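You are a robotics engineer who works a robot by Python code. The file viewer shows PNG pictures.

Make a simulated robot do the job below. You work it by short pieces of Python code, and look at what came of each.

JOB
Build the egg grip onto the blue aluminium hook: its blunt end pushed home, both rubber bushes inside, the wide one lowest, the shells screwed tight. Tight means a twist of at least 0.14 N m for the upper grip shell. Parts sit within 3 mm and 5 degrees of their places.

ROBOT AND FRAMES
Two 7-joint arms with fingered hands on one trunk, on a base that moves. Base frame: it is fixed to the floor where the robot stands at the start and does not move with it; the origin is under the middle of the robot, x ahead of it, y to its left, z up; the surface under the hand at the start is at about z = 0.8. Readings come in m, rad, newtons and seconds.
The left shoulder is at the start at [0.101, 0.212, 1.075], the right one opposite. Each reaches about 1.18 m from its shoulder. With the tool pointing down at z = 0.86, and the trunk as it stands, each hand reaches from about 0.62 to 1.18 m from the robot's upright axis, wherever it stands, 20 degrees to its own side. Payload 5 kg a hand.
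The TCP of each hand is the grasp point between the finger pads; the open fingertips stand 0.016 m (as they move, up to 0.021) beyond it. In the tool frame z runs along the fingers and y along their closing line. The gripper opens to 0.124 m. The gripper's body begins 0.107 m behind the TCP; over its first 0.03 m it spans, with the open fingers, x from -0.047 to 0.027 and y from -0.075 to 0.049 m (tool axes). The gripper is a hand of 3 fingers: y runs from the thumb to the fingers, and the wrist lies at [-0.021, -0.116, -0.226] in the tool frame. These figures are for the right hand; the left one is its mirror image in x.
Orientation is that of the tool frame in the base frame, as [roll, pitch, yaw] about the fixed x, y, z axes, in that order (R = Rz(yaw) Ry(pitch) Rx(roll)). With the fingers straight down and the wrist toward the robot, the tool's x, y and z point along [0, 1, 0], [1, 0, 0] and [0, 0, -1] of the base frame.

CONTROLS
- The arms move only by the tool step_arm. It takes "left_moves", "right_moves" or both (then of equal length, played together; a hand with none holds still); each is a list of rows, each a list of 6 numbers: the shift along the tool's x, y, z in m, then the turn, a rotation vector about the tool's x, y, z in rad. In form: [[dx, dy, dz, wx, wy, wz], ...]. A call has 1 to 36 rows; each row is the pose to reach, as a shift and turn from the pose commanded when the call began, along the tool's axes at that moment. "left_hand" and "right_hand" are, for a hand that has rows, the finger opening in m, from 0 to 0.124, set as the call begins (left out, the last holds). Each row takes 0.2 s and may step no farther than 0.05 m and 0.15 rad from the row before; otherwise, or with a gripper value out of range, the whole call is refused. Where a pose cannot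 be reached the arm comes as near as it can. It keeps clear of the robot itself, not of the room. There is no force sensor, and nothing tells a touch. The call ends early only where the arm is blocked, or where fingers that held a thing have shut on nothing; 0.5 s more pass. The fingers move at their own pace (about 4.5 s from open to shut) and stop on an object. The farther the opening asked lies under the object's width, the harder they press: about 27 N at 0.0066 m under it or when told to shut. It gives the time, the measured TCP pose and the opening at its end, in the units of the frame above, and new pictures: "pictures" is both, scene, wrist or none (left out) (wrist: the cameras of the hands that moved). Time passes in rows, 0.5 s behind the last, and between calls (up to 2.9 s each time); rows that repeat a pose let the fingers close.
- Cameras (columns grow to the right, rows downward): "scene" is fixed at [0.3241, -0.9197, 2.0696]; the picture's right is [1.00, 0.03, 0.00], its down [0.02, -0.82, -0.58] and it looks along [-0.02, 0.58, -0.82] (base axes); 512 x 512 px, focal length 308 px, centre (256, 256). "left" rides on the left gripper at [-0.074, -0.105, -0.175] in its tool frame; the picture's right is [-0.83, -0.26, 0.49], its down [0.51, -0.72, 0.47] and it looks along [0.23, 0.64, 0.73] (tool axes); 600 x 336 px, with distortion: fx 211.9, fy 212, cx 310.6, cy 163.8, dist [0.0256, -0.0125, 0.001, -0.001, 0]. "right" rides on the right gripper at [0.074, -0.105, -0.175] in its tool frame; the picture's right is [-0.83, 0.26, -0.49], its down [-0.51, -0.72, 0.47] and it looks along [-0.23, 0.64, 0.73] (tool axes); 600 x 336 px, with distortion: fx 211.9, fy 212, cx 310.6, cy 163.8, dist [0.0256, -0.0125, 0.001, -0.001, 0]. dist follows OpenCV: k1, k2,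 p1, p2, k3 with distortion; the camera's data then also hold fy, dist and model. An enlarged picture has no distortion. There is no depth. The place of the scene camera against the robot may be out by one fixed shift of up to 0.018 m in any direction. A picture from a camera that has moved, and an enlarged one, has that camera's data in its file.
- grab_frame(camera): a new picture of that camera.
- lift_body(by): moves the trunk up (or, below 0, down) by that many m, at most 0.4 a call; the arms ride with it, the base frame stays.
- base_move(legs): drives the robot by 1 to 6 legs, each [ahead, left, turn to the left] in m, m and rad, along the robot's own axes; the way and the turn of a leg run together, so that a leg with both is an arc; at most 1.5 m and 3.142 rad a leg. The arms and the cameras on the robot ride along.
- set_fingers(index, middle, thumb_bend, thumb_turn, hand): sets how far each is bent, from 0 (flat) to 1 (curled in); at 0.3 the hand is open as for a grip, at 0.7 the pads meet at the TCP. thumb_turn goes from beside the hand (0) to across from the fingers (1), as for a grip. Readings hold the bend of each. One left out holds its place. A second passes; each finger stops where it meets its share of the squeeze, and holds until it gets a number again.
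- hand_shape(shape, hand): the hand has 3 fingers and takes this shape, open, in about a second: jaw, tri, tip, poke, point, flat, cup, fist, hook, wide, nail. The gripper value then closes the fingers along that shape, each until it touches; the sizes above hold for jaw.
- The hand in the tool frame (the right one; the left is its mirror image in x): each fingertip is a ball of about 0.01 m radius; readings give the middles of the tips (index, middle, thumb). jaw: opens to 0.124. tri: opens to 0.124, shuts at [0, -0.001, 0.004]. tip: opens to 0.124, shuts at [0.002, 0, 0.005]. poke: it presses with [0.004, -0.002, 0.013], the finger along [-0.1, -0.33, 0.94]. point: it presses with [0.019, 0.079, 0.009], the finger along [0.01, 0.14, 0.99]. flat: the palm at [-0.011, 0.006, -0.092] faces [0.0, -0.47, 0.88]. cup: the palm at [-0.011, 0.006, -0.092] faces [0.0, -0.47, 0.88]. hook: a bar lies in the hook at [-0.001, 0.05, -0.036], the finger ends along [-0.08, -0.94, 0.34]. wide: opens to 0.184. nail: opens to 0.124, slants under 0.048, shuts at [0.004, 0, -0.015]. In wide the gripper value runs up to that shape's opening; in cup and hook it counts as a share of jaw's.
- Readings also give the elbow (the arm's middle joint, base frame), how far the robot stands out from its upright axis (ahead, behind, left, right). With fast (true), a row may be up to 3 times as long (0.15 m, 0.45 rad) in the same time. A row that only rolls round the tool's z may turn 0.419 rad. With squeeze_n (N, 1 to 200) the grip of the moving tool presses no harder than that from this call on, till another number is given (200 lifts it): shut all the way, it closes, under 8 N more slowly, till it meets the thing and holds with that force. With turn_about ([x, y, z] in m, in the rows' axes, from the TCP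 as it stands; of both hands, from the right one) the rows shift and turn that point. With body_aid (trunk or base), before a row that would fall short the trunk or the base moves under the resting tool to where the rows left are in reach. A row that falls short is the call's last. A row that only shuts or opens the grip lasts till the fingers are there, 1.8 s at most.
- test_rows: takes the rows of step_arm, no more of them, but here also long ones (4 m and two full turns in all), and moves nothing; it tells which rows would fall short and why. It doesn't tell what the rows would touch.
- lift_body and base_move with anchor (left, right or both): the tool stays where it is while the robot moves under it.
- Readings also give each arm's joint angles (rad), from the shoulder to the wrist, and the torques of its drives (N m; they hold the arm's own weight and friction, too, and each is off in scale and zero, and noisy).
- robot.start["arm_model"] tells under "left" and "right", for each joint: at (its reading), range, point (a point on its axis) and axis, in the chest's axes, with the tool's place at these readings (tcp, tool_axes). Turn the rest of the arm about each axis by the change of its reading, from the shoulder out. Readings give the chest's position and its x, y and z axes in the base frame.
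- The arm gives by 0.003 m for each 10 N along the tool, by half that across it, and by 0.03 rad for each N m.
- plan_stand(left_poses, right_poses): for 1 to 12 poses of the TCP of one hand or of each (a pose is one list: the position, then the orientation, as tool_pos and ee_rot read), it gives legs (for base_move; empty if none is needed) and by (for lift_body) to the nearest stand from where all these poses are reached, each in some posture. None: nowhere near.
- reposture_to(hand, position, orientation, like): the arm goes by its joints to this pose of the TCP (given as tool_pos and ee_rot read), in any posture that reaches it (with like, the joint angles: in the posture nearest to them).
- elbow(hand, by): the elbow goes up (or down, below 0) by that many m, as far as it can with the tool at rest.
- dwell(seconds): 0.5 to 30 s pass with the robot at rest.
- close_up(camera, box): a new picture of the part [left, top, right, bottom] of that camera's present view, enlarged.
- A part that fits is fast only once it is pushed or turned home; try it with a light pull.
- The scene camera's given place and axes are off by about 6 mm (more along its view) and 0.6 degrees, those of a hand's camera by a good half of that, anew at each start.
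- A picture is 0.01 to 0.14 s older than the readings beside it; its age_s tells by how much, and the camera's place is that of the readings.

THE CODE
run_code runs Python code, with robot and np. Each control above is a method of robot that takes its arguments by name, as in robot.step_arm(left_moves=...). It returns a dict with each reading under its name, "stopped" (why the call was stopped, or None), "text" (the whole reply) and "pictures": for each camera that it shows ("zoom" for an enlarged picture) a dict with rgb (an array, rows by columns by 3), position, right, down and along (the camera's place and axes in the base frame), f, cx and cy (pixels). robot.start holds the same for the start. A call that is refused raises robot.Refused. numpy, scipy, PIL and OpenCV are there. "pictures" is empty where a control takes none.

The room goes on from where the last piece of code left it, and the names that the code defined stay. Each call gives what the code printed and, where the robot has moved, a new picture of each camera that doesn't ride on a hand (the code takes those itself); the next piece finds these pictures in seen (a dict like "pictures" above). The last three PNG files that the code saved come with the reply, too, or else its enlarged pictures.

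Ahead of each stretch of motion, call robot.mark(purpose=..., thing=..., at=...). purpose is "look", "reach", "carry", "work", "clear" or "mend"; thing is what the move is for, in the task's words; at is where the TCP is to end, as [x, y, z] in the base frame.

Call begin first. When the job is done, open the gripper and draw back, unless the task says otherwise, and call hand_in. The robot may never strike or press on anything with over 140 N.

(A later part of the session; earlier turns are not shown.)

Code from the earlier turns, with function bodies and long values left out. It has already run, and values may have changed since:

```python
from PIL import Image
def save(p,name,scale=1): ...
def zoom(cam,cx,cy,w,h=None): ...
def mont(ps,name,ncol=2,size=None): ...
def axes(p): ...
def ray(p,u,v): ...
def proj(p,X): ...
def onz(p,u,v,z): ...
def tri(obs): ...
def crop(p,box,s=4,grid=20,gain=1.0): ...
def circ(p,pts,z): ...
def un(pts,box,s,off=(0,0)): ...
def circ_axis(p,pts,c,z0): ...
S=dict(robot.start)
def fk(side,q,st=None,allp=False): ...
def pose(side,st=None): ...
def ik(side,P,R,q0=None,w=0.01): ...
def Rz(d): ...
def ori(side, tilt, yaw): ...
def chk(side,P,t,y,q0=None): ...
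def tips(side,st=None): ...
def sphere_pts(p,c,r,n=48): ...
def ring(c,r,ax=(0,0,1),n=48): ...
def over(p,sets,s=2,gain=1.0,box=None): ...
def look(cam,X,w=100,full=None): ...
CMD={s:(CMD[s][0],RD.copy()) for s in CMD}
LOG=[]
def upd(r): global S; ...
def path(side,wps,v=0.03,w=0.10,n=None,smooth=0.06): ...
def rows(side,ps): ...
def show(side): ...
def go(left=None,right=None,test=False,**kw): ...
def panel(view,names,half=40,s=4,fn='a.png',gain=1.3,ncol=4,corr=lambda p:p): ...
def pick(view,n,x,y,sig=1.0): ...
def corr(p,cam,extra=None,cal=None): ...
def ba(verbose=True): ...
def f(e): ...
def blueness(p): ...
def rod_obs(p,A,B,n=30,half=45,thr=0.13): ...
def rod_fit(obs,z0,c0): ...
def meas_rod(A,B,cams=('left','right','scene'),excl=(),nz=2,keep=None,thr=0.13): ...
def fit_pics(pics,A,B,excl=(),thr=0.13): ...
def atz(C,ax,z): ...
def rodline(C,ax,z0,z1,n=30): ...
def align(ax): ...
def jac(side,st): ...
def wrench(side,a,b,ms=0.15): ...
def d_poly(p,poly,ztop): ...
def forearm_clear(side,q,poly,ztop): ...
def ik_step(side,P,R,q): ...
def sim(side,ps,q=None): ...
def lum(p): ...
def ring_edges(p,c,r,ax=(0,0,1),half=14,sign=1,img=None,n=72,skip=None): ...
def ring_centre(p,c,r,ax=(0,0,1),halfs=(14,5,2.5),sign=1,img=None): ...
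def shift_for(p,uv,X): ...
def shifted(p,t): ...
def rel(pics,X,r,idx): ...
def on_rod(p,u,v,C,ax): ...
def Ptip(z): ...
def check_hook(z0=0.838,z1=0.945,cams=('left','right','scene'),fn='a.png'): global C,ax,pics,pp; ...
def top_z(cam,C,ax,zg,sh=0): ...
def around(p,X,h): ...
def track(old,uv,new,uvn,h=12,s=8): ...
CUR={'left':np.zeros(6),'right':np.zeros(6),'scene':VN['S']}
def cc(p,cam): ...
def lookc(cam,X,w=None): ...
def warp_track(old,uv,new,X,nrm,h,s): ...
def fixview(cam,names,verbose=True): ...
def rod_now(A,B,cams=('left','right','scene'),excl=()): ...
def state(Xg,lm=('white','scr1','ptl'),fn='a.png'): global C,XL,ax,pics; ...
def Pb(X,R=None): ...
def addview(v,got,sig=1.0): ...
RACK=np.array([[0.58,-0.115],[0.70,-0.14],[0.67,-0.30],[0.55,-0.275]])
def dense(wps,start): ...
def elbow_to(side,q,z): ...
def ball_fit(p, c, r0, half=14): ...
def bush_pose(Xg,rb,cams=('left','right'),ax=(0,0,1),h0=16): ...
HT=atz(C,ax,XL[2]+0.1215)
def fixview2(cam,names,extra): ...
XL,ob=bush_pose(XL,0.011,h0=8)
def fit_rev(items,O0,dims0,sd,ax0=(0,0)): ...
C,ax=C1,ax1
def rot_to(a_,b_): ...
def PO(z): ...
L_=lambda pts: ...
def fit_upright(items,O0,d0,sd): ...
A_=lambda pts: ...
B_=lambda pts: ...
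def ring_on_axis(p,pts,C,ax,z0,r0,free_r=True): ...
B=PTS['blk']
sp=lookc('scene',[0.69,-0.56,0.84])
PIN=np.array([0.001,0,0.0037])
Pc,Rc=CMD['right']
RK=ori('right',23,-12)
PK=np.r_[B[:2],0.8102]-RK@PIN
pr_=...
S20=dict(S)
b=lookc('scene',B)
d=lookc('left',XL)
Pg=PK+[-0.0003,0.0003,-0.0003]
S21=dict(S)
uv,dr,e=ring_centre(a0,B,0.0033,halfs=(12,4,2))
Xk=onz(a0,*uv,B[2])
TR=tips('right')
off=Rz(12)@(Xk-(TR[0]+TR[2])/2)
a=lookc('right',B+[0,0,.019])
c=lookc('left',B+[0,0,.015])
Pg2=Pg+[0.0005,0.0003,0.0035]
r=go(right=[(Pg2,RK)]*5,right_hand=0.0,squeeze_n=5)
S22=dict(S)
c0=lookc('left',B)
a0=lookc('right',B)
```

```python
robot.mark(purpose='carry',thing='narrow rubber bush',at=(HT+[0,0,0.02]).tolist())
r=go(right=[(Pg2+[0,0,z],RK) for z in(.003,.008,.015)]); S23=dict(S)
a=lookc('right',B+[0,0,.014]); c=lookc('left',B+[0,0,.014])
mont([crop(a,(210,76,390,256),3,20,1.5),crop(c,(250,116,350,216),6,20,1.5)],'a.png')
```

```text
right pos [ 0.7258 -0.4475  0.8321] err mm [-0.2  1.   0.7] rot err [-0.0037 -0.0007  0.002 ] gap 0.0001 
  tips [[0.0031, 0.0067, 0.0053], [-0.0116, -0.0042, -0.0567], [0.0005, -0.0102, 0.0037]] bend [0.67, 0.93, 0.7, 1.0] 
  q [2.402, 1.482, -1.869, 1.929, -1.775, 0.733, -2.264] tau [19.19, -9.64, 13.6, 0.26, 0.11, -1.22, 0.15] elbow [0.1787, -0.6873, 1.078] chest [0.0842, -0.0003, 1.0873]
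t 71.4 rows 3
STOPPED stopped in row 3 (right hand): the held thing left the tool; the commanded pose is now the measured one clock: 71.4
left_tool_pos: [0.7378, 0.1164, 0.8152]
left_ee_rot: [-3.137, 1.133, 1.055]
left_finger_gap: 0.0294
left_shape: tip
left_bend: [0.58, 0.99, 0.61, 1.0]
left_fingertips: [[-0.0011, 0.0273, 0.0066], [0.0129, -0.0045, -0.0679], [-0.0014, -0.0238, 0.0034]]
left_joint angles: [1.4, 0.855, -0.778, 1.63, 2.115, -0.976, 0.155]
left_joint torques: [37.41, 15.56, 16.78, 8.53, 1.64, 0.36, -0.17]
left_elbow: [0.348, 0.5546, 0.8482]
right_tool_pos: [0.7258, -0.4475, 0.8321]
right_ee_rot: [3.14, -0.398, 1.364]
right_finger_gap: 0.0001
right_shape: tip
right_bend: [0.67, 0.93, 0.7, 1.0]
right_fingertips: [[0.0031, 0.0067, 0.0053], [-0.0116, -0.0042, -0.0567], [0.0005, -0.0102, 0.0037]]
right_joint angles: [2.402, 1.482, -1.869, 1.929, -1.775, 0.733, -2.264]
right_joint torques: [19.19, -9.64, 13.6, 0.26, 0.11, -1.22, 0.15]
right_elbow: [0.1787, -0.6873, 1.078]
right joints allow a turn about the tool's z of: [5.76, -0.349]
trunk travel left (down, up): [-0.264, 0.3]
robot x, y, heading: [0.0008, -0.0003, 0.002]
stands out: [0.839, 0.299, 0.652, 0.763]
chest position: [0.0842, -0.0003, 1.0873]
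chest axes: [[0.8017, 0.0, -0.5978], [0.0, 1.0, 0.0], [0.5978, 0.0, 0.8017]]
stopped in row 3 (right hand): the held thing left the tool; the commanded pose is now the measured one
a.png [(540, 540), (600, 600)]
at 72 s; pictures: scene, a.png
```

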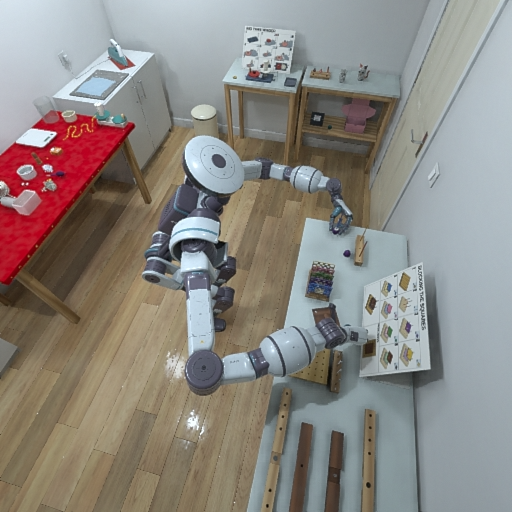

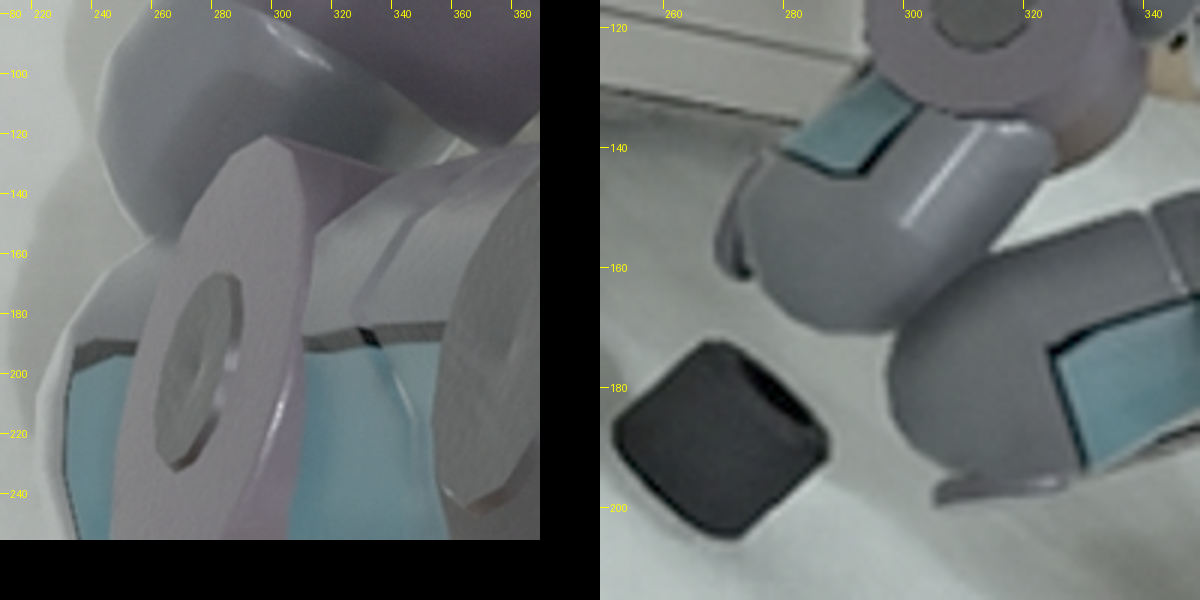

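```python
CMD['right']=pose('right')
RK=ori('right',21,-12)
robot.mark(purpose='mend',thing='narrow rubber bush',at=[0.726,-0.448,0.81])
r=go(right=path('right',[([0.700,-0.445,0.865],RK)],n=4))
r=robot.hand_shape(shape='nail',hand='right'); upd(r); show('right')
r=go(right=[CMD['right']]*5+path('right',[(np.r_[B[:2],0.845]-RK@np.array([0.003,0,-0.008]),RK)],n=7),right_hand=0.026); S24=dict(S)
TR=tips('right'); print(TR)
a=lookc('right',B+[0,0,.02]); c=lookc('left',B+[0,0,.03])
mont([over(p,[ring(B,.0077,n=20),sphere_pts(p,TR[0],.0085,24),sphere_pts(p,TR[2],.01,24)],s,1.5,bx) for p,s,bx in((a,2,(140,0,460,332)),(c,3,(190,56,410,276)))],'a.png')
```

```text
right pos [ 0.7007 -0.4471  0.8639] err mm [ 0.7 -2.1 -1.1] rot err [ 0.0041 -0.0071  0.0013] gap 0.0001 
  tips [[0.0035, 0.0062, 0.0055], [-0.0125, -0.005, -0.0602], [0.0003, -0.0109, 0.0037]] bend [0.68, 0.95, 0.7, 1.0] 
  q [2.429, 1.532, -1.815, 2.002, -1.785, 0.833, -2.251] tau [17.36, -10.82, 13.47, 0.01, 0.13, -1.04, 0.03] elbow [0.1556, -0.6843, 1.0804] chest [0.0842, -0.0003, 1.0873]
t 72.8 rows 4
right pos [ 0.701  -0.4471  0.8639] err mm [ 1.  -2.1 -1.1] rot err [ 0.0041 -0.0071  0.0013] gap 0.1142 
  tips [[0.0005, 0.0651, 0.0052], [-0.0122, -0.005, -0.0576], [0.0, -0.0696, 0.0021]] bend [0.33, 0.93, 0.32, 0.97] 
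  q [2.429, 1.532, -1.815, 2.002, -1.784, 0.833, -2.253] tau [18.08, -10.23, 14.74, 1.03, 0.05, -1.04, 0.03] elbow [0.1556, -0.6843, 1.0804] chest [0.0842, -0.0003, 1.0873]
right pos [ 0.7273 -0.4477  0.8366] err mm [ 1.  -0.9  0.1] rot err [ 0.0041 -0.0071  0.0013] gap 0.0275 
  tips [[0.0038, 0.023, -0.0148], [-0.0124, -0.0042, -0.0571], [0.0034, -0.024, -0.0162]] bend [0.71, 0.93, 0.5, 1.0] 
  q [2.379, 1.477, -1.829, 1.937, -1.803, 0.768, -2.248] tau [20.46, -6.83, 14.03, 1.23, -0.03, -1.15, 0.12] elbow [0.1821, -0.6851, 1.0789] chest [0.0841, -0.0003, 1.0873]
t 78.7 rows 12
[[ 0.7493 -0.4542  0.8519]
 [ 0.7162 -0.4784  0.8853]
 [ 0.7032 -0.4454  0.8528]]
a.png [(640, 664), (660, 660)]
at 79 s; pictures: scene, a.png
```

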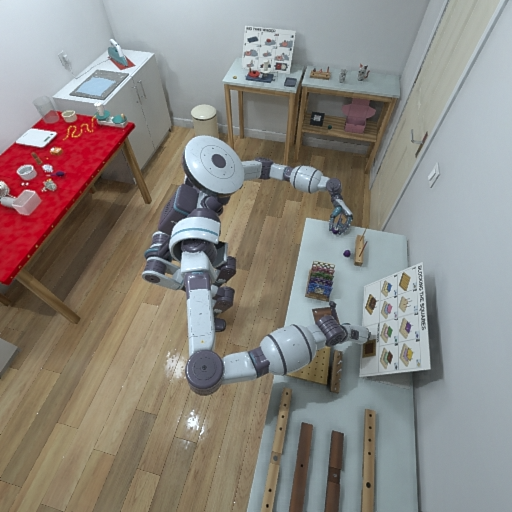

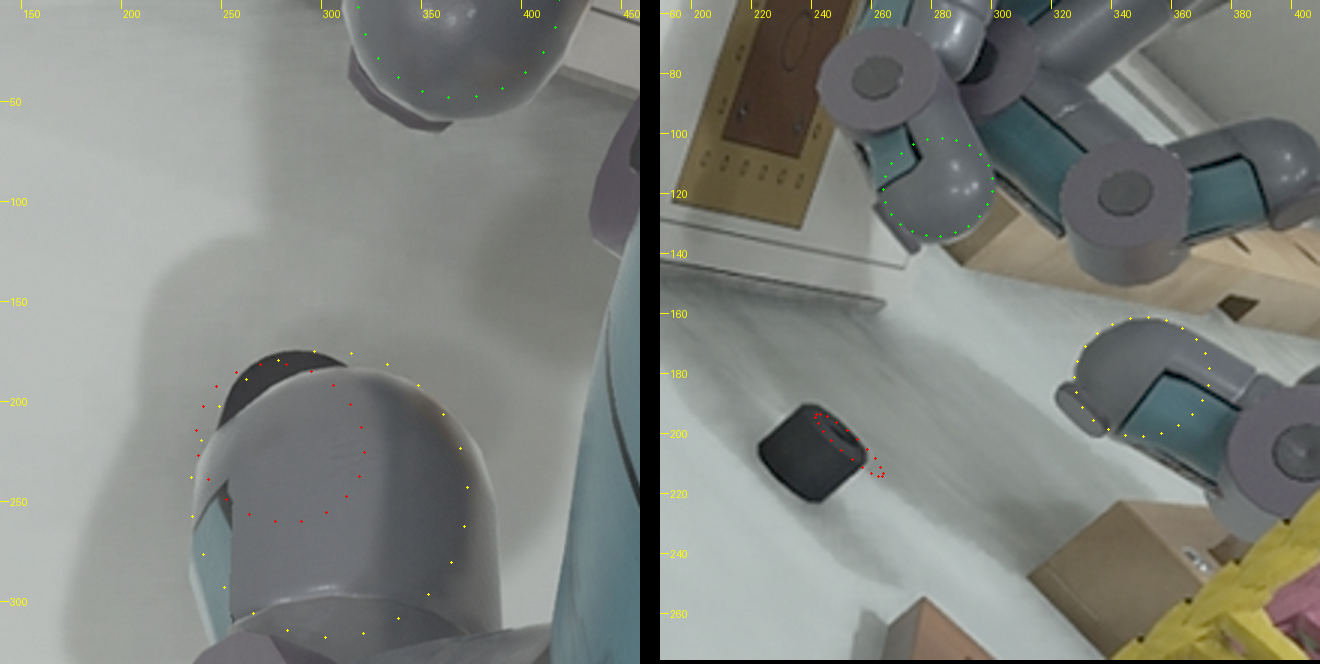

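```python
B2,e=tri([(c,*un([(838,433)],(190,56),3,(660,0))[0]),(a,*un([(300,428)],(140,0),2)[0])]); print(B2,e)
RK=ori('right',0,8); NP=np.array([0.0036,-0.0005,-0.0155])
pr_=path('right',[(np.r_[B2[:2],0.828]-RK@NP,RK)],n=6)
t=go(right=pr_,test=True)
if 'every row is in reach' in t:
    r=go(right=pr_,pictures='wrist'); S25=dict(S); save(r['pictures']['right'],'b.png',2)
    fixview('left',['pbl','scr2','scr1','ptl']); fixview('right',['pbl','scr2'])
    TR=tips('right'); print(TR)
    a=lookc('right',B2); c=lookc('left',B2); d=lookc('scene',B2)
    mont([over(p,[ring(B2,.0077,n=20),sphere_pts(p,TR[0],.0085,24),sphere_pts(p,TR[2],.01,24)],s,1.5,bx) for p,s,bx in((a,2,(140,0,460,332)),(c,3,(190,56,410,276)),(d,5,(196,196,316,316)))],'a.png')
```

```text
[ 0.7287 -0.4486  0.8116] [0.56, 0.56]
every row is in reach
right fingertips at the last pose, as now bent (base frame): [[0.752, -0.446, 0.827], [0.728, -0.465, 0.869], [0.706, -0.453, 0.828]]
right pos [ 0.7301 -0.4529  0.8125] err mm [ 0.4 -0.8  0. ] rot err [-0.0018 -0.0019  0.0006] gap 0.0275 
  tips [[0.0038, 0.023, -0.0148], [-0.0124, -0.0042, -0.0571], [0.0034, -0.024, -0.0162]] bend [0.71, 0.93, 0.5, 1.0] 
  q [2.405, 1.395, -1.871, 1.918, -1.874, 0.867, -2.637] tau [22.28, -8.26, 14.56, 0.36, 0.05, -0.79, 0.11] elbow [0.2179, -0.678, 1.0874] chest [0.0842, -0.0005, 1.0878]
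t 80.3 rows 6
  left pbl [ 3.5 -2.8] 0.98
  left scr2 [ 5.5 -1.8] 0.81
  left scr1 [ 6.8 -1. ] 0.99
left 3 view fix [-1.2 -0.1 -0.3 -1.8 -1.1  1. ] res [ 0.6  0.6 -0.5 -0.2 -0.2 -0.2]
  right pbl [4. 5.] 0.91
right 1 view fix [-0.2 -0.3 -0.3  1.  -0.8  0.1] res [-0.  -0.1]
[[ 0.7523 -0.4459  0.8273]
 [ 0.7276 -0.4657  0.8696]
 [ 0.7058 -0.4529  0.8287]]
a.png [(640, 664), (660, 660), (600, 600)]
at 80 s; pictures: scene, b.png, a.png
```

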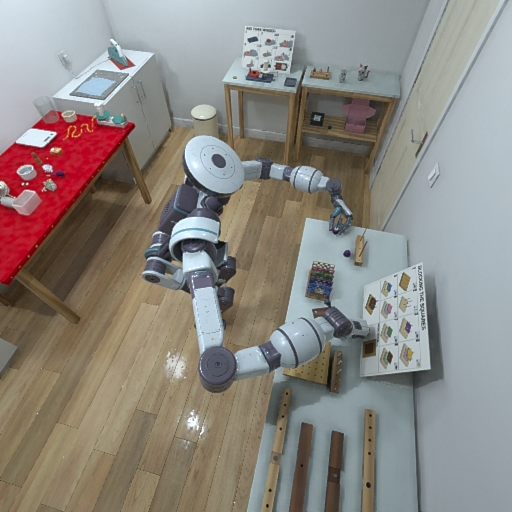

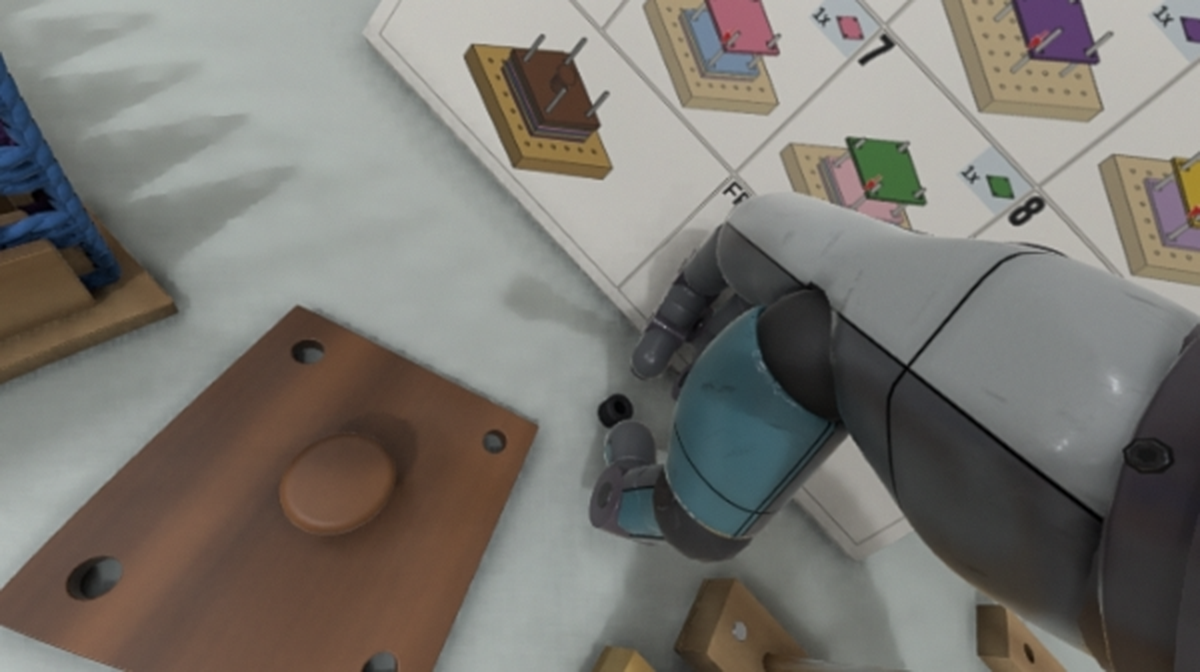

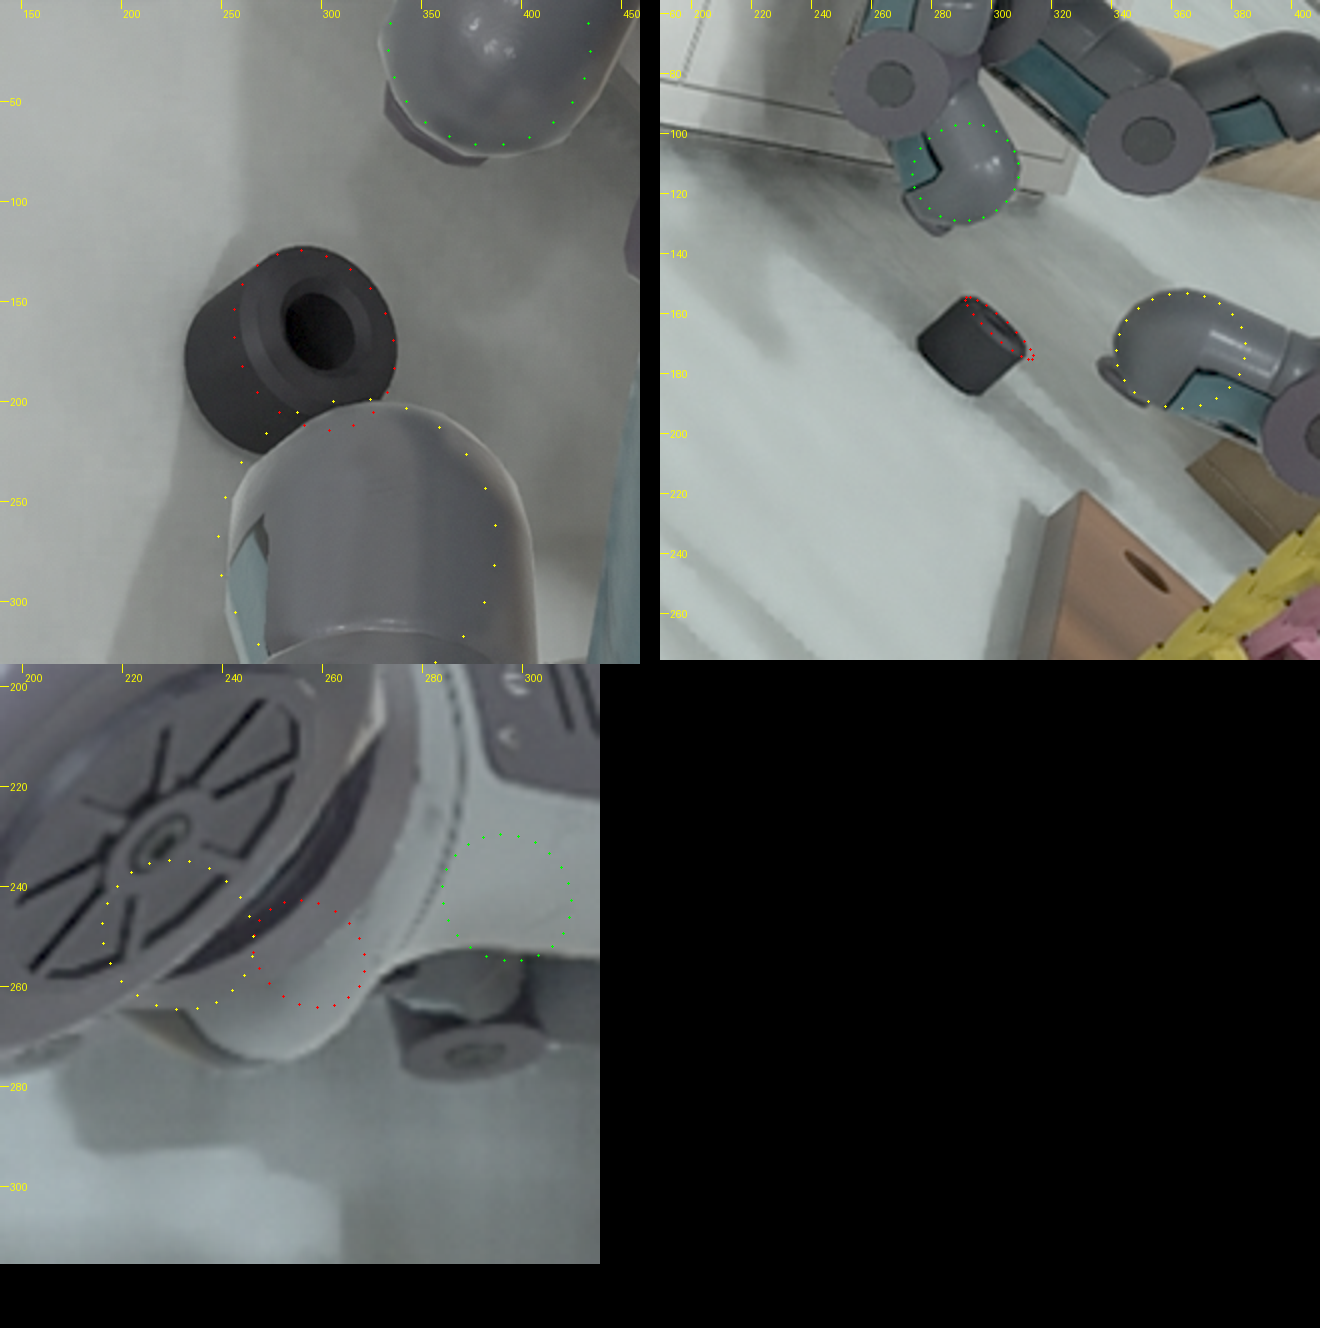

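```python
uv,dr,e=ring_centre(a,B2,0.0033,halfs=(10,4,2)); B3=onz(a,*uv,0.8115); print(B3,(TR[0]+TR[2])/2)
Pc,Rc=CMD['right']; Pg=Pc+np.r_[(B3-(TR[0]+TR[2])/2)[:2]+[0,0.0005],-0.0178]
r=go(right=path('right',[(Pg,RK)],n=4)); S26=dict(S); w=wrench('right',S25,S26); print(w,tips('right'))
c0=lookc('left',B3); a0=lookc('right',B3)
mont([crop(a0,(160,26,440,306),2,20,1.5),crop(c0,(225,91,375,241),4,20,1.5)],'a.png')
```

```text
[ 0.7296 -0.4487  0.8115] [ 0.7291 -0.4494  0.828 ]
right pos [ 0.7307 -0.4507  0.7951] err mm [0.4 0.2 0.4] rot err [ 0.0004 -0.0026  0.0006] gap 0.0276 
  tips [[0.0047, 0.0228, -0.0145], [-0.0124, -0.0042, -0.0571], [0.0034, -0.024, -0.0162]] bend [0.72, 0.93, 0.5, 1.0] 
  q [2.375, 1.388, -1.876, 1.915, -1.902, 0.84, -2.618] tau [20.04, -6.76, 13.74, 0.62, -0.08, -0.73, 0.08] elbow [0.2219, -0.6744, 1.0832] chest [0.0839, -0.0002, 1.0878]
t 81.4 rows 4
(array([-0.14,  0.37,  2.36, -0.04,  0.16, -0.02]), array([0.89, 0.52, 0.86, 0.11, 0.14, 0.1 ])) [[ 0.7526 -0.4429  0.8097]
 [ 0.7281 -0.4636  0.8522]
 [ 0.7064 -0.4507  0.8112]]
a.png [(560, 560), (600, 600)]
at 81 s; pictures: scene, a.png
```

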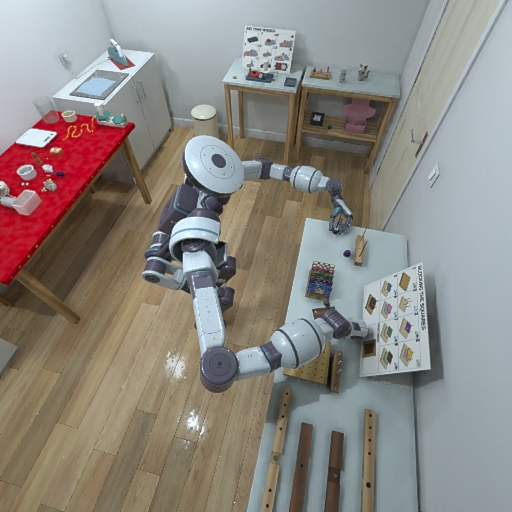

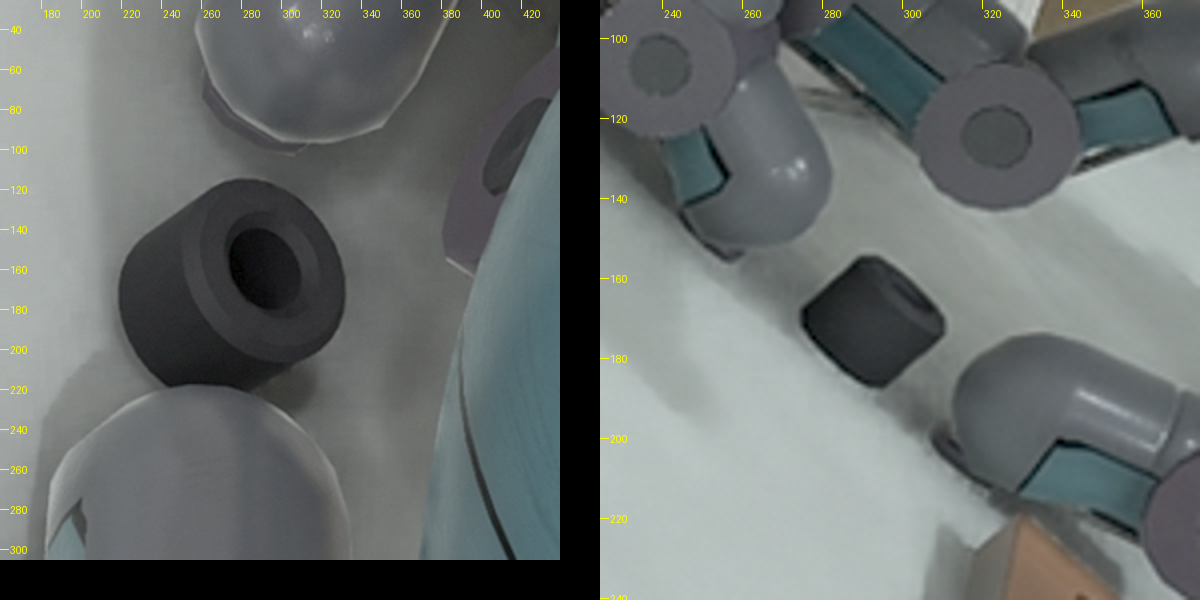

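```python
p=corr(look('right',B3+[0.003,0,0],130),'right'); P,R=pose('right')
uv,dr,e=ring_centre(p,B3,0.0033,halfs=(12,4,2)); bt=R.T@(onz(p,*uv,0.8115)-P); print('bush in tool',bt,dr,e)
dx=float(np.clip(bt[0]-0.0034,-0.002,0.002)); Pg2=Pg+R[:,0]*dx+[0,0,-0.0008]
r=go(right=[(Pg2,RK)]*5,right_hand=0.0,squeeze_n=5); S27=dict(S); print(wrench('right',S25,S27),tips('right'))
c0=lookc('left',B3); a0=lookc('right',B3)
mont([crop(a0,(160,26,440,306),2,20,1.5),crop(c0,(250,116,350,216),6,20,1.5)],'a.png')
```

```text
bush in tool [ 0.0029 -0.0002 -0.0164] 0.19053680639626244 0.08103825006654938
right pos [ 0.7315 -0.4518  0.7932] err mm [ 1.2 -0.4 -0.7] rot err [ 0.0004 -0.0026 -0.0014] gap 0.0111 
  tips [[0.0055, 0.0132, -0.0153], [-0.012, -0.0041, -0.0679], [0.0035, -0.017, -0.0166]] bend [0.74, 0.99, 0.5, 1.0] 
  q [2.374, 1.388, -1.876, 1.913, -1.901, 0.836, -2.618] tau [19.98, -5.76, 12.13, 0.22, 0.21, -0.78, 0.06] elbow [0.2204, -0.6742, 1.0845] chest [0.0839, -0.0003, 1.0878]
t 83.4 rows 5
(array([-0.03,  0.51,  3.73, -0.25,  0.19, -0.07]), array([0.89, 0.52, 0.86, 0.11, 0.14, 0.1 ])) [[ 0.7438 -0.4445  0.8085]
 [ 0.7289 -0.4643  0.8611]
 [ 0.7141 -0.4507  0.8098]]
a.png [(560, 560), (600, 600)]
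at 83 s; pictures: scene, a.png
```

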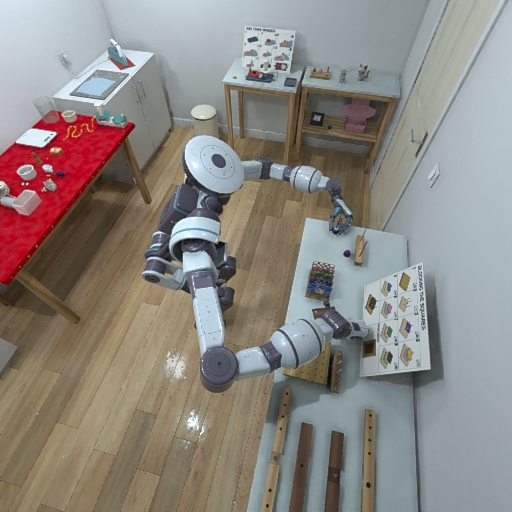

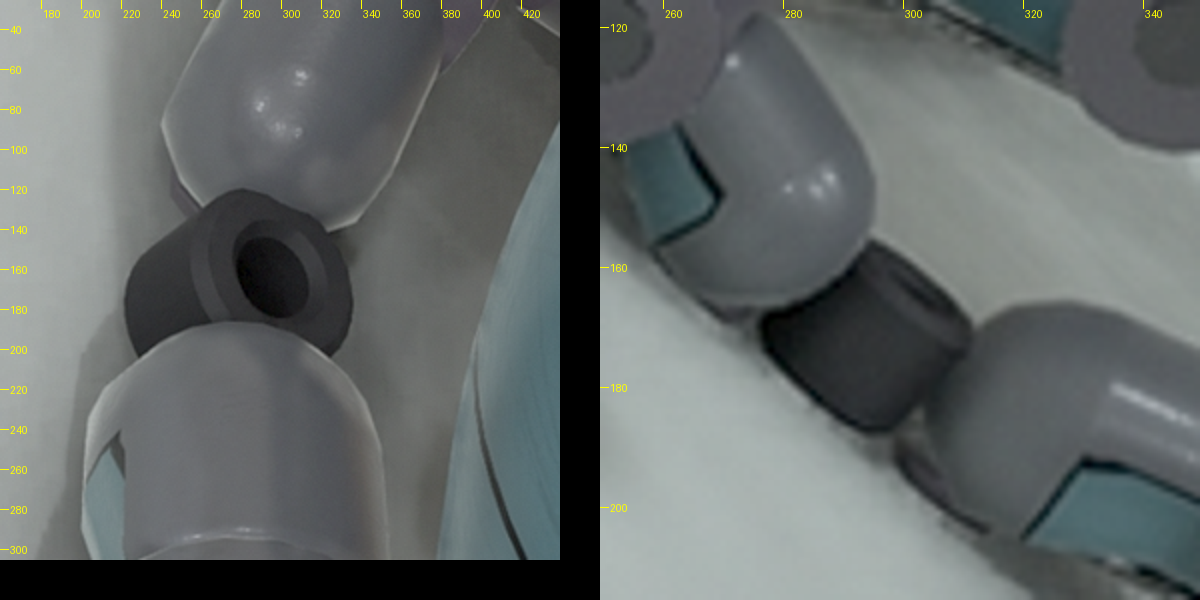

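```python
robot.mark(purpose='carry',thing='narrow rubber bush',at=(HT+[0,0,0.005]).tolist())
r=go(right=[(Pg2+[0,0,z],RK) for z in(.005,.012,.018)]); S28=dict(S)
a=lookc('right',B3+[0,0,.017]); c=lookc('left',B3+[0,0,.017])
mont([crop(a,(160,26,440,306),2,20,1.5),crop(c,(250,116,350,216),6,20,1.5)],'a.png')
```

```text
right pos [ 0.7315 -0.4505  0.8119] err mm [1.2 0.9 0. ] rot err [-0.0016 -0.0028 -0.0014] gap 0.0105 
  tips [[0.0055, 0.0132, -0.0153], [-0.0122, -0.0034, -0.0689], [0.0035, -0.017, -0.0166]] bend [0.74, 1.0, 0.5, 1.0] 
  q [2.388, 1.391, -1.852, 1.918, -1.878, 0.871, -2.634] tau [22.25, -8.24, 13.81, 0.24, -0.02, -0.9, 0.1] elbow [0.2218, -0.6741, 1.0855] chest [0.0841, -0.0003, 1.0878]
t 84.4 rows 3
a.png [(560, 560), (600, 600)]
at 84 s; pictures: scene, a.png
```

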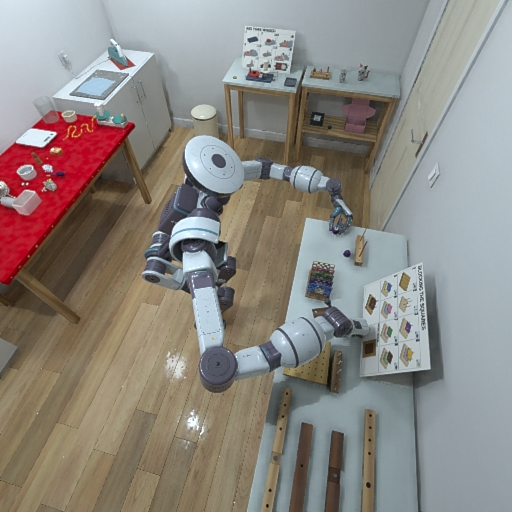

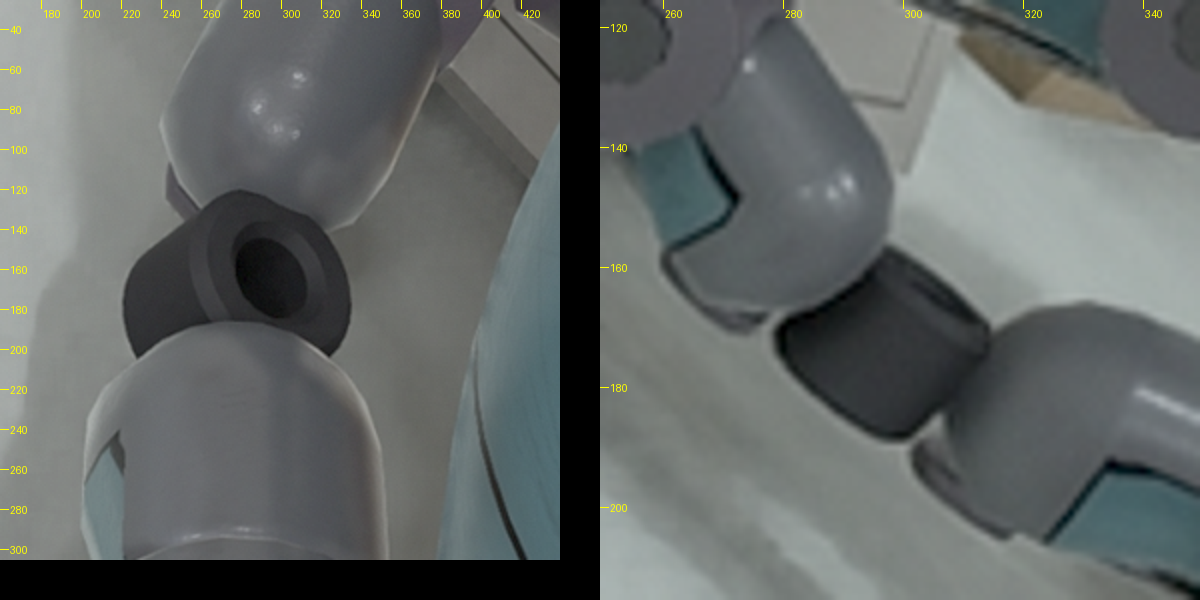

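```python
aK=a; PK_=pose('right')
HT=atz(C,ax,0.956); bt=np.array([0.0035,-0.001,-0.005]); RK2=ori('right',0,10)
Pov=HT+[0,0,0.009]-RK2@bt; Pc,Rc=CMD['right']
pr_=path('right',[(Pc+[0,0.01,0.06],Rc),([0.74,-0.345,0.962],Rc),([0.742,0.04,0.975],RK2),(Pov,RK2)],v=0.036,smooth=0.04)
o=sim('right',pr_); print(len(pr_),min(forearm_clear('right',k[0],RACK,0.91) for k in o),o[-1][0]); print(np.array([p for p,_ in pr_])[3:12])
t=go(right=pr_,test=True)
if 'every row is in reach' in t:
    r=go(right=pr_,pictures='wrist'); S29=dict(S); save(r['pictures']['right'],'c.png',2)
    fixview('left',['pbl','scr2','scr1','ptl','dome']); fixview('right',['scr1','scr2','dome','pbl','ptl'])
    P,R=pose('right'); Xu=P+R@bt
    a=lookc('left',Xu); b=lookc('right',Xu+[0,0,.007]); hr=lookc('right',XL+[0,0,.03]); hl=lookc('left',XL+[0,0,.02])
    Image.fromarray(crop(a,(150,30,450,310),3,20,1.8)).save('a.png'); mont([crop(b,(220,86,380,246),4,20,1.8),over(hr,[rodline(C,ax,0.84,0.955,24)],1,1.3),over(hl,[rodline(C,ax,0.84,0.955,24)],1,1.3)],'b.png')
```

```text
24 0.17454662680054522 [ 2.5269  0.3959 -1.6995  1.8582 -1.9252  1.3155 -1.7737]
[[ 0.7309 -0.4375  0.8649]
 [ 0.7325 -0.4205  0.8898]
 [ 0.7348 -0.3969  0.9134]
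 [ 0.7372 -0.3721  0.9359]
 [ 0.7391 -0.3454  0.9539]
 [ 0.74   -0.3145  0.962 ]
 [ 0.7403 -0.2811  0.9641]
 [ 0.7405 -0.2473  0.9653]
 [ 0.7407 -0.2136  0.9664]]
every row is in reach
right fingertips at the last pose, as now bent (base frame): [[0.753, 0.117, 0.975], [0.74, 0.096, 1.029], [0.723, 0.109, 0.977]]
right pos [0.7409 0.1094 0.9602] err mm [0.9 0.1 0.2] rot err [ 0.0047 -0.0038 -0.0053] gap 0.0099 
  tips [[0.0055, 0.0132, -0.0153], [-0.0122, -0.0034, -0.0689], [0.0038, -0.0176, -0.0153]] bend [0.74, 1.0, 0.5, 1.0] 
  q [2.541, 0.396, -1.719, 1.862, -1.923, 1.3, -1.758] tau [35.66, 1.84, 13.63, -2.55, -0.82, -0.41, 0.14] elbow [0.5333, -0.3642, 1.2208] chest [0.0832, -0.0001, 1.0885]
t 89.5 rows 24
  left pbl [ 3.5 -2.8] 0.98
  left scr2 [ 6.2 -1.5] 0.54
  left scr1 [ 6.2 -1.5] 0.93
  left dome [ 4.8 -1.5] 0.96
left 3 view fix [-1.  -0.1 -0.3 -1.9 -1.   0.2] res [ 0.2  0.6 -0.4 -0.   0.1 -0.4]
  right scr1 [-16.  16.] 0.54
  right scr2 [ -2.8 -10.8] 0.22
  right dome [ -7.5 -13.2] 0.38
  right pbl [9.2 6.5] 0.87
  right ptl [ 8.5 15.8] 0.12
right 1 view fix [-0.6 -0.3  0.5  2.2 -3.4  0.6] res [-0.2 -0.1]
b.png [(640, 640), (600, 332), (600, 332)]
at 90 s; pictures: scene, c.png, a.png, b.png
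```

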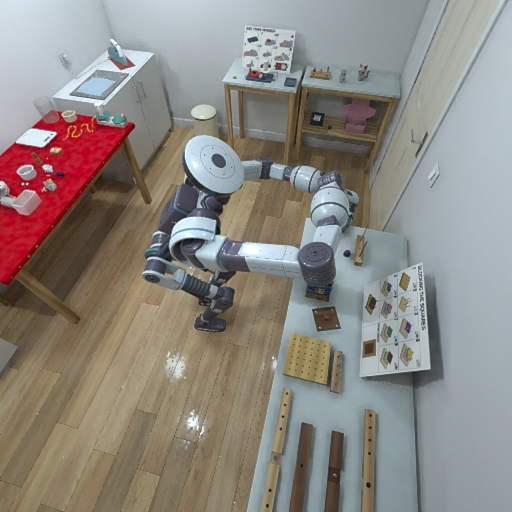

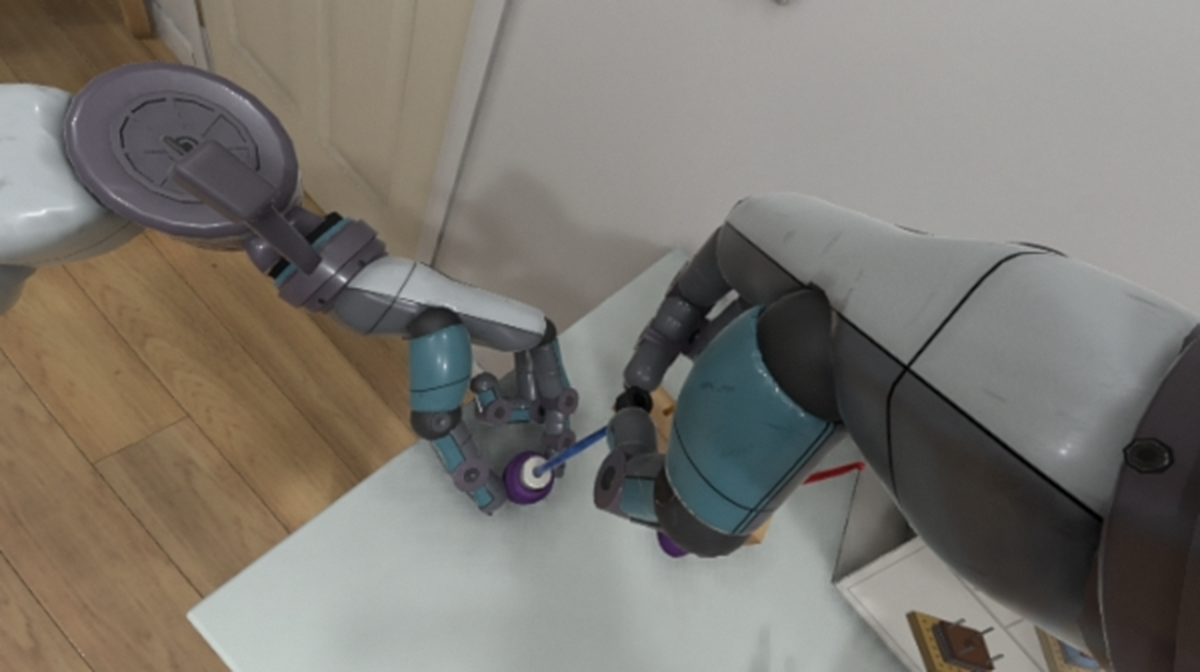

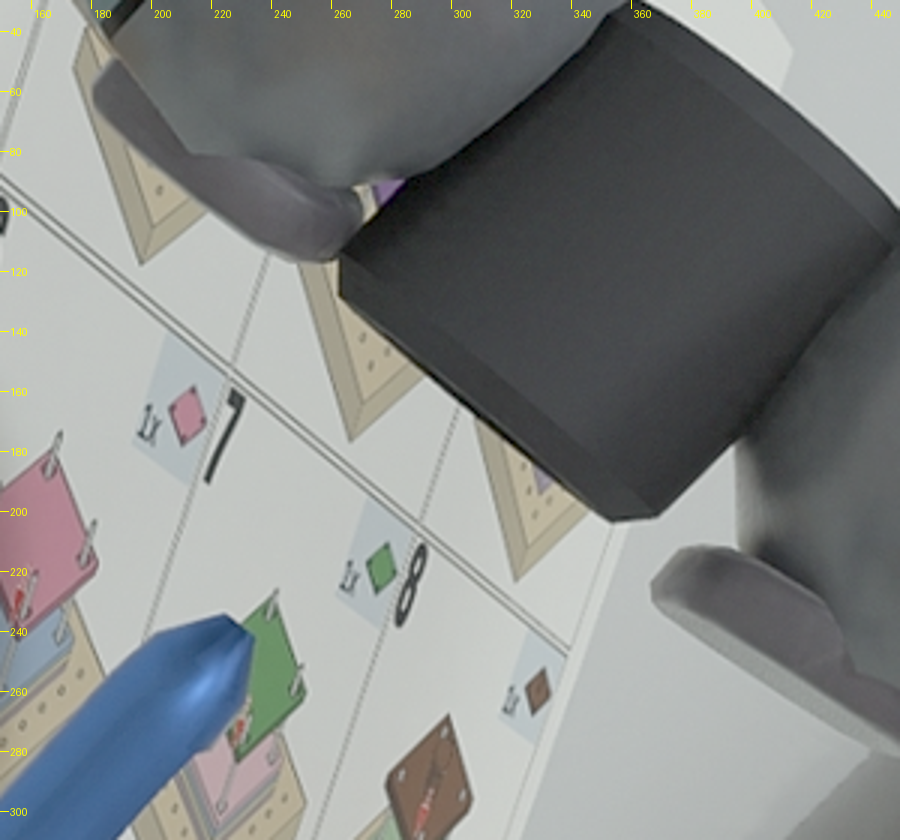

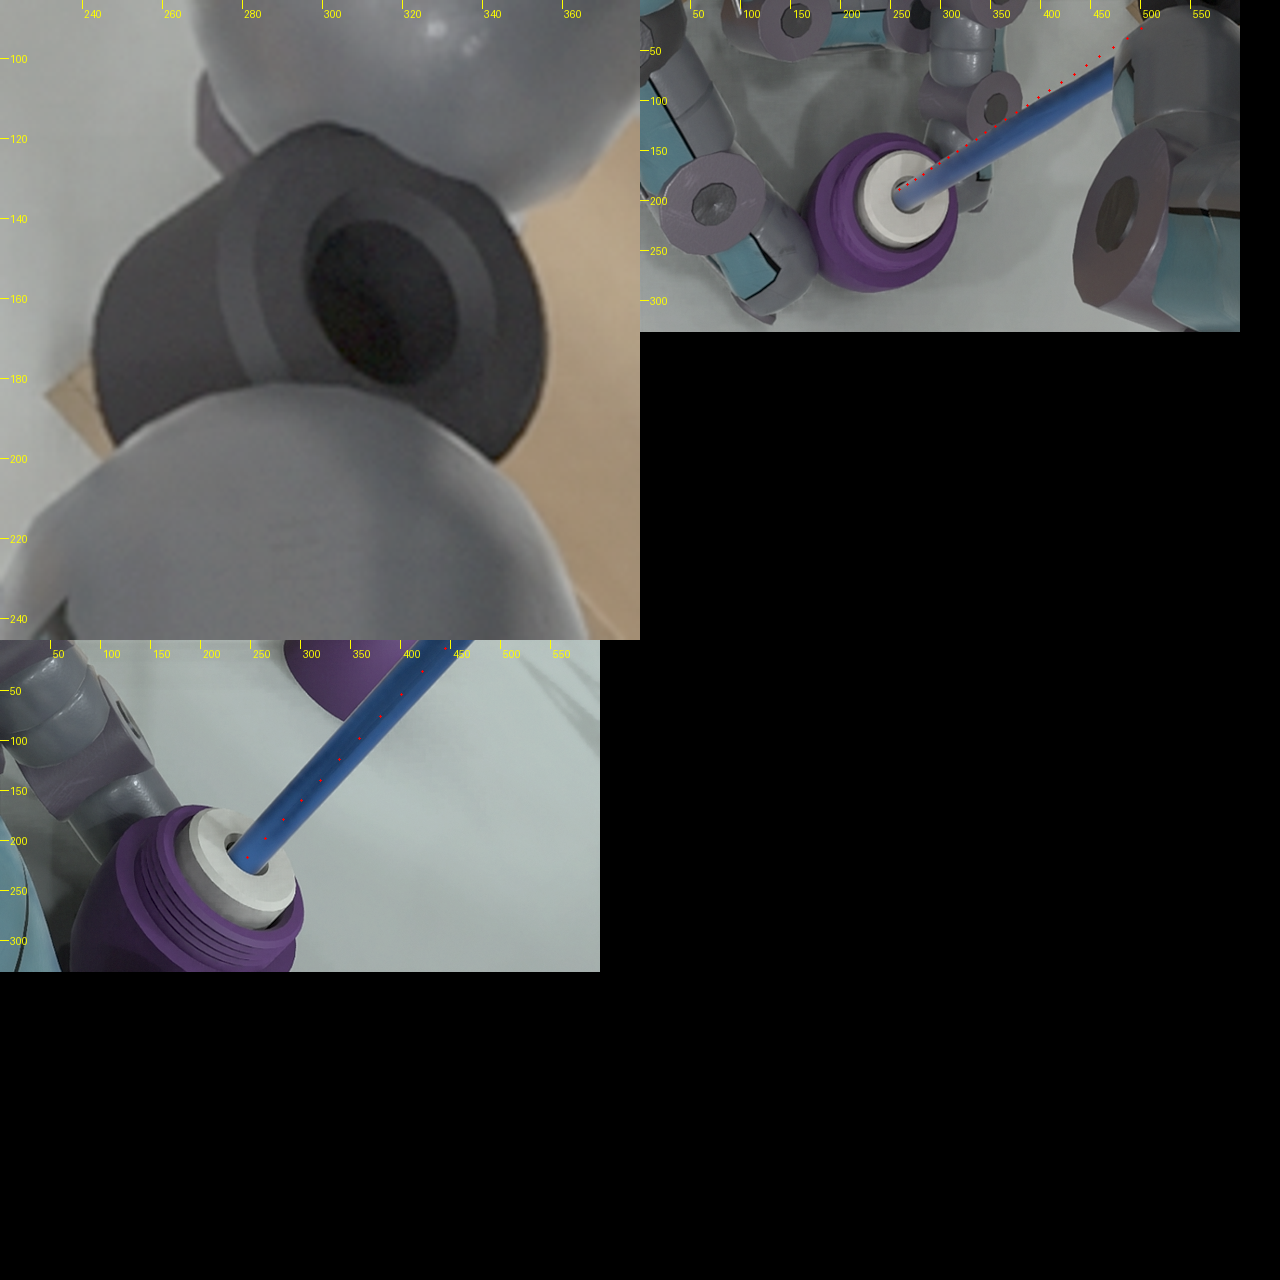

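```python
# anchor the right view on the wide bush's top, which has not moved
XWt=atz(C,ax,0.8388)
uv,dr,e=ring_centre(hr,XWt,0.0105,halfs=(10,4,2),sign=-1); sh=shift_for(hr,uv,XWt); print(dr,e,sh*1000)
hr2=shifted(hr,sh); b2=shifted(b,sh); hl2=lookc('left',atz(C,ax,0.90))
C1,ax1=fit_pics([('left',hl2),('left',hl),('right',hr2)],atz(C,ax,0.845),atz(C,ax,0.912),thr=0.12); print(atz(C1,ax1,0.956),atz(C,ax,0.956))
A_=lambda pts:un(pts,(150,30),3); B_=lambda pts:un(pts,(220,86),4)
items=[(a,'s',A_([(345,243),(395,198),(665,510),(735,440)]),lambda d:(0,d[0])),
 (a,'c',A_([(340,252),(490,375),(657,517)]),lambda d:(0.001,d[0])),
 (a,'c',A_([(615,15),(720,82),(810,160),(893,247)]),lambda d:(d[1]-0.001,d[0])),
 (b2,'s',B_([(170,212),(270,145)]),lambda d:(0,d[0])),
 (b2,'c',B_([(115,268),(93,350),(112,435)]),lambda d:(0.001,d[0])),
 (b2,'c',B_([(218,250),(245,365),(325,121),(520,250),(547,350),(505,452)]),lambda d:(d[1]-0.001,d[0])),
 (b2,'p',B_([(382,303)]),lambda d:(d[1]-0.001,0))]
O,ab,dm=fit_rev(items,Xu,np.array([0.0076,0.012]),np.array([.0002,.0004]))
print('bore mouth - hook',(O-atz(C1,ax1,O[2]))*1000,'above head',(O[2]-0.956)*1000)
pk=dict(aK); 
for p,(P,R),uvv in((aK,PK_,un([(271,279)],(160,26),2)[0]),(b,pose('right'),B_([(382,303)])[0])): print('bore in camera',(uvv[0]-p['cx'])/p['f']*200,(uvv[1]-p['cy'])/p['f']*200)
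```

```text
-0.029802083609252458 0.2061124393428621 [-0.0934  2.255  -0.4375]
left 35; left 34; right 47; 
rod [0.7387 0.1115 0.8785] [ 0.0233 -0.0251  0.9994] sd 0.02
[0.7405 0.1096 0.956 ] [0.7384 0.1126 0.956 ]
O [0.7386 0.1149 0.9655] axis [-0.0348 -0.0155  0.9993] dims [ 7.355  12.0312] rms mm 0.1
bore mouth - hook [-2.1267  5.6188  0.    ] above head 9.509227135725773
bore in camera 9.039637779013425 33.91850027802049
bore in camera 8.454949238578683 34.256027918781726
at 90 s; pictures: 637_zoom.png
```

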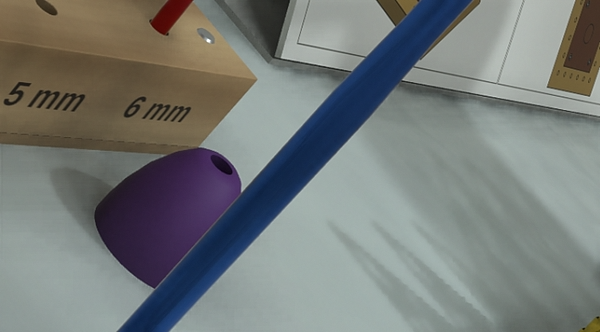

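```python
wide=shifted(lookc('right',atz(C1,ax1,0.915)),sh); sc=lookc('scene',atz(C1,ax1,0.90)); top=lookc('left',atz(C1,ax1,0.955))
sets=[rodline(C1,ax1,0.84,0.98,29),rodline(C,ax,0.84,0.98,29),np.r_[ring(O,.0075,ab,16),[O]]]
mont([over(wide,sets,2,1.4,(60,40,560,300)),over(sc,sets,4,1.3,(190,180,320,330)),over(top,sets,2,1.3,(60,0,560,332))],'a.png',1)
for s in LOG[-16:]: print(s['clock'],s['left_tool_pos'],s['left_ee_rot'],s['left_fingertips'][0],s['left_fingertips'][2],s['left_finger_gap'])
```

```text
a.png [(1000, 520), (520, 600), (1000, 664)]
55.3 [0.7379, 0.1167, 0.815] [-3.137, 1.133, 1.055] [-0.0005, 0.0253, 0.0046] [0.0007, -0.025, 0.0034] 0.0307
57.4 [0.7378, 0.1167, 0.8152] [-3.137, 1.133, 1.055] [-0.0005, 0.0253, 0.0046] [0.0007, -0.025, 0.0034] 0.0307
59.9 [0.7378, 0.1167, 0.8153] [-3.137, 1.133, 1.055] [-0.0005, 0.0253, 0.0046] [-0.0007, -0.0233, 0.0036] 0.0307
62.0 [0.7377, 0.1167, 0.8152] [-3.137, 1.133, 1.055] [-0.0005, 0.0253, 0.0046] [-0.0007, -0.0233, 0.0036] 0.0307
67.3 [0.7378, 0.1163, 0.8152] [-3.137, 1.133, 1.055] [-0.0005, 0.0253, 0.0046] [-0.0007, -0.0233, 0.0036] 0.0307
68.6 [0.7373, 0.1165, 0.8154] [-3.137, 1.133, 1.055] [-0.0005, 0.0253, 0.0046] [-0.0007, -0.0233, 0.0036] 0.0307
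70.1 [0.7376, 0.1166, 0.8154] [-3.137, 1.133, 1.055] [-0.001, 0.0257, 0.0043] [0.0003, -0.0231, 0.0025] 0.0319
71.4 [0.7378, 0.1164, 0.8152] [-3.137, 1.133, 1.055] [-0.0011, 0.0273, 0.0066] [-0.0014, -0.0238, 0.0034] 0.0294
72.8 [0.7378, 0.1164, 0.8151] [-3.137, 1.133, 1.055] [-0.0011, 0.0273, 0.0066] [-0.0014, -0.0238, 0.0034] 0.0294
73.8 [0.7378, 0.1164, 0.8152] [-3.137, 1.133, 1.055] [-0.0011, 0.0273, 0.0066] [-0.0014, -0.0238, 0.0034] 0.0294
78.7 [0.7377, 0.1164, 0.8153] [-3.137, 1.131, 1.055] [-0.0013, 0.0248, 0.0051] [0.0008, -0.0249, 0.0026] 0.032
80.3 [0.7381, 0.1158, 0.8148] [-3.137, 1.133, 1.055] [-0.0012, 0.0259, 0.0049] [0.0003, -0.0241, 0.003] 0.0328
81.4 [0.7379, 0.1161, 0.815] [-3.137, 1.133, 1.055] [-0.0012, 0.0259, 0.0049] [0.0003, -0.0241, 0.003] 0.0328
83.4 [0.738, 0.116, 0.8149] [-3.137, 1.133, 1.055] [-0.0012, 0.0259, 0.0049] [0.0003, -0.0241, 0.003] 0.0328
84.4 [0.7381, 0.116, 0.8149] [-3.137, 1.133, 1.055] [-0.0012, 0.0259, 0.0049] [0.0003, -0.0241, 0.003] 0.0328
89.5 [0.7381, 0.116, 0.8149] [-3.137, 1.133, 1.055] [-0.0007, 0.0264, 0.0057] [0.0003, -0.0241, 0.003] 0.0287
at 90 s; pictures: a.png
```

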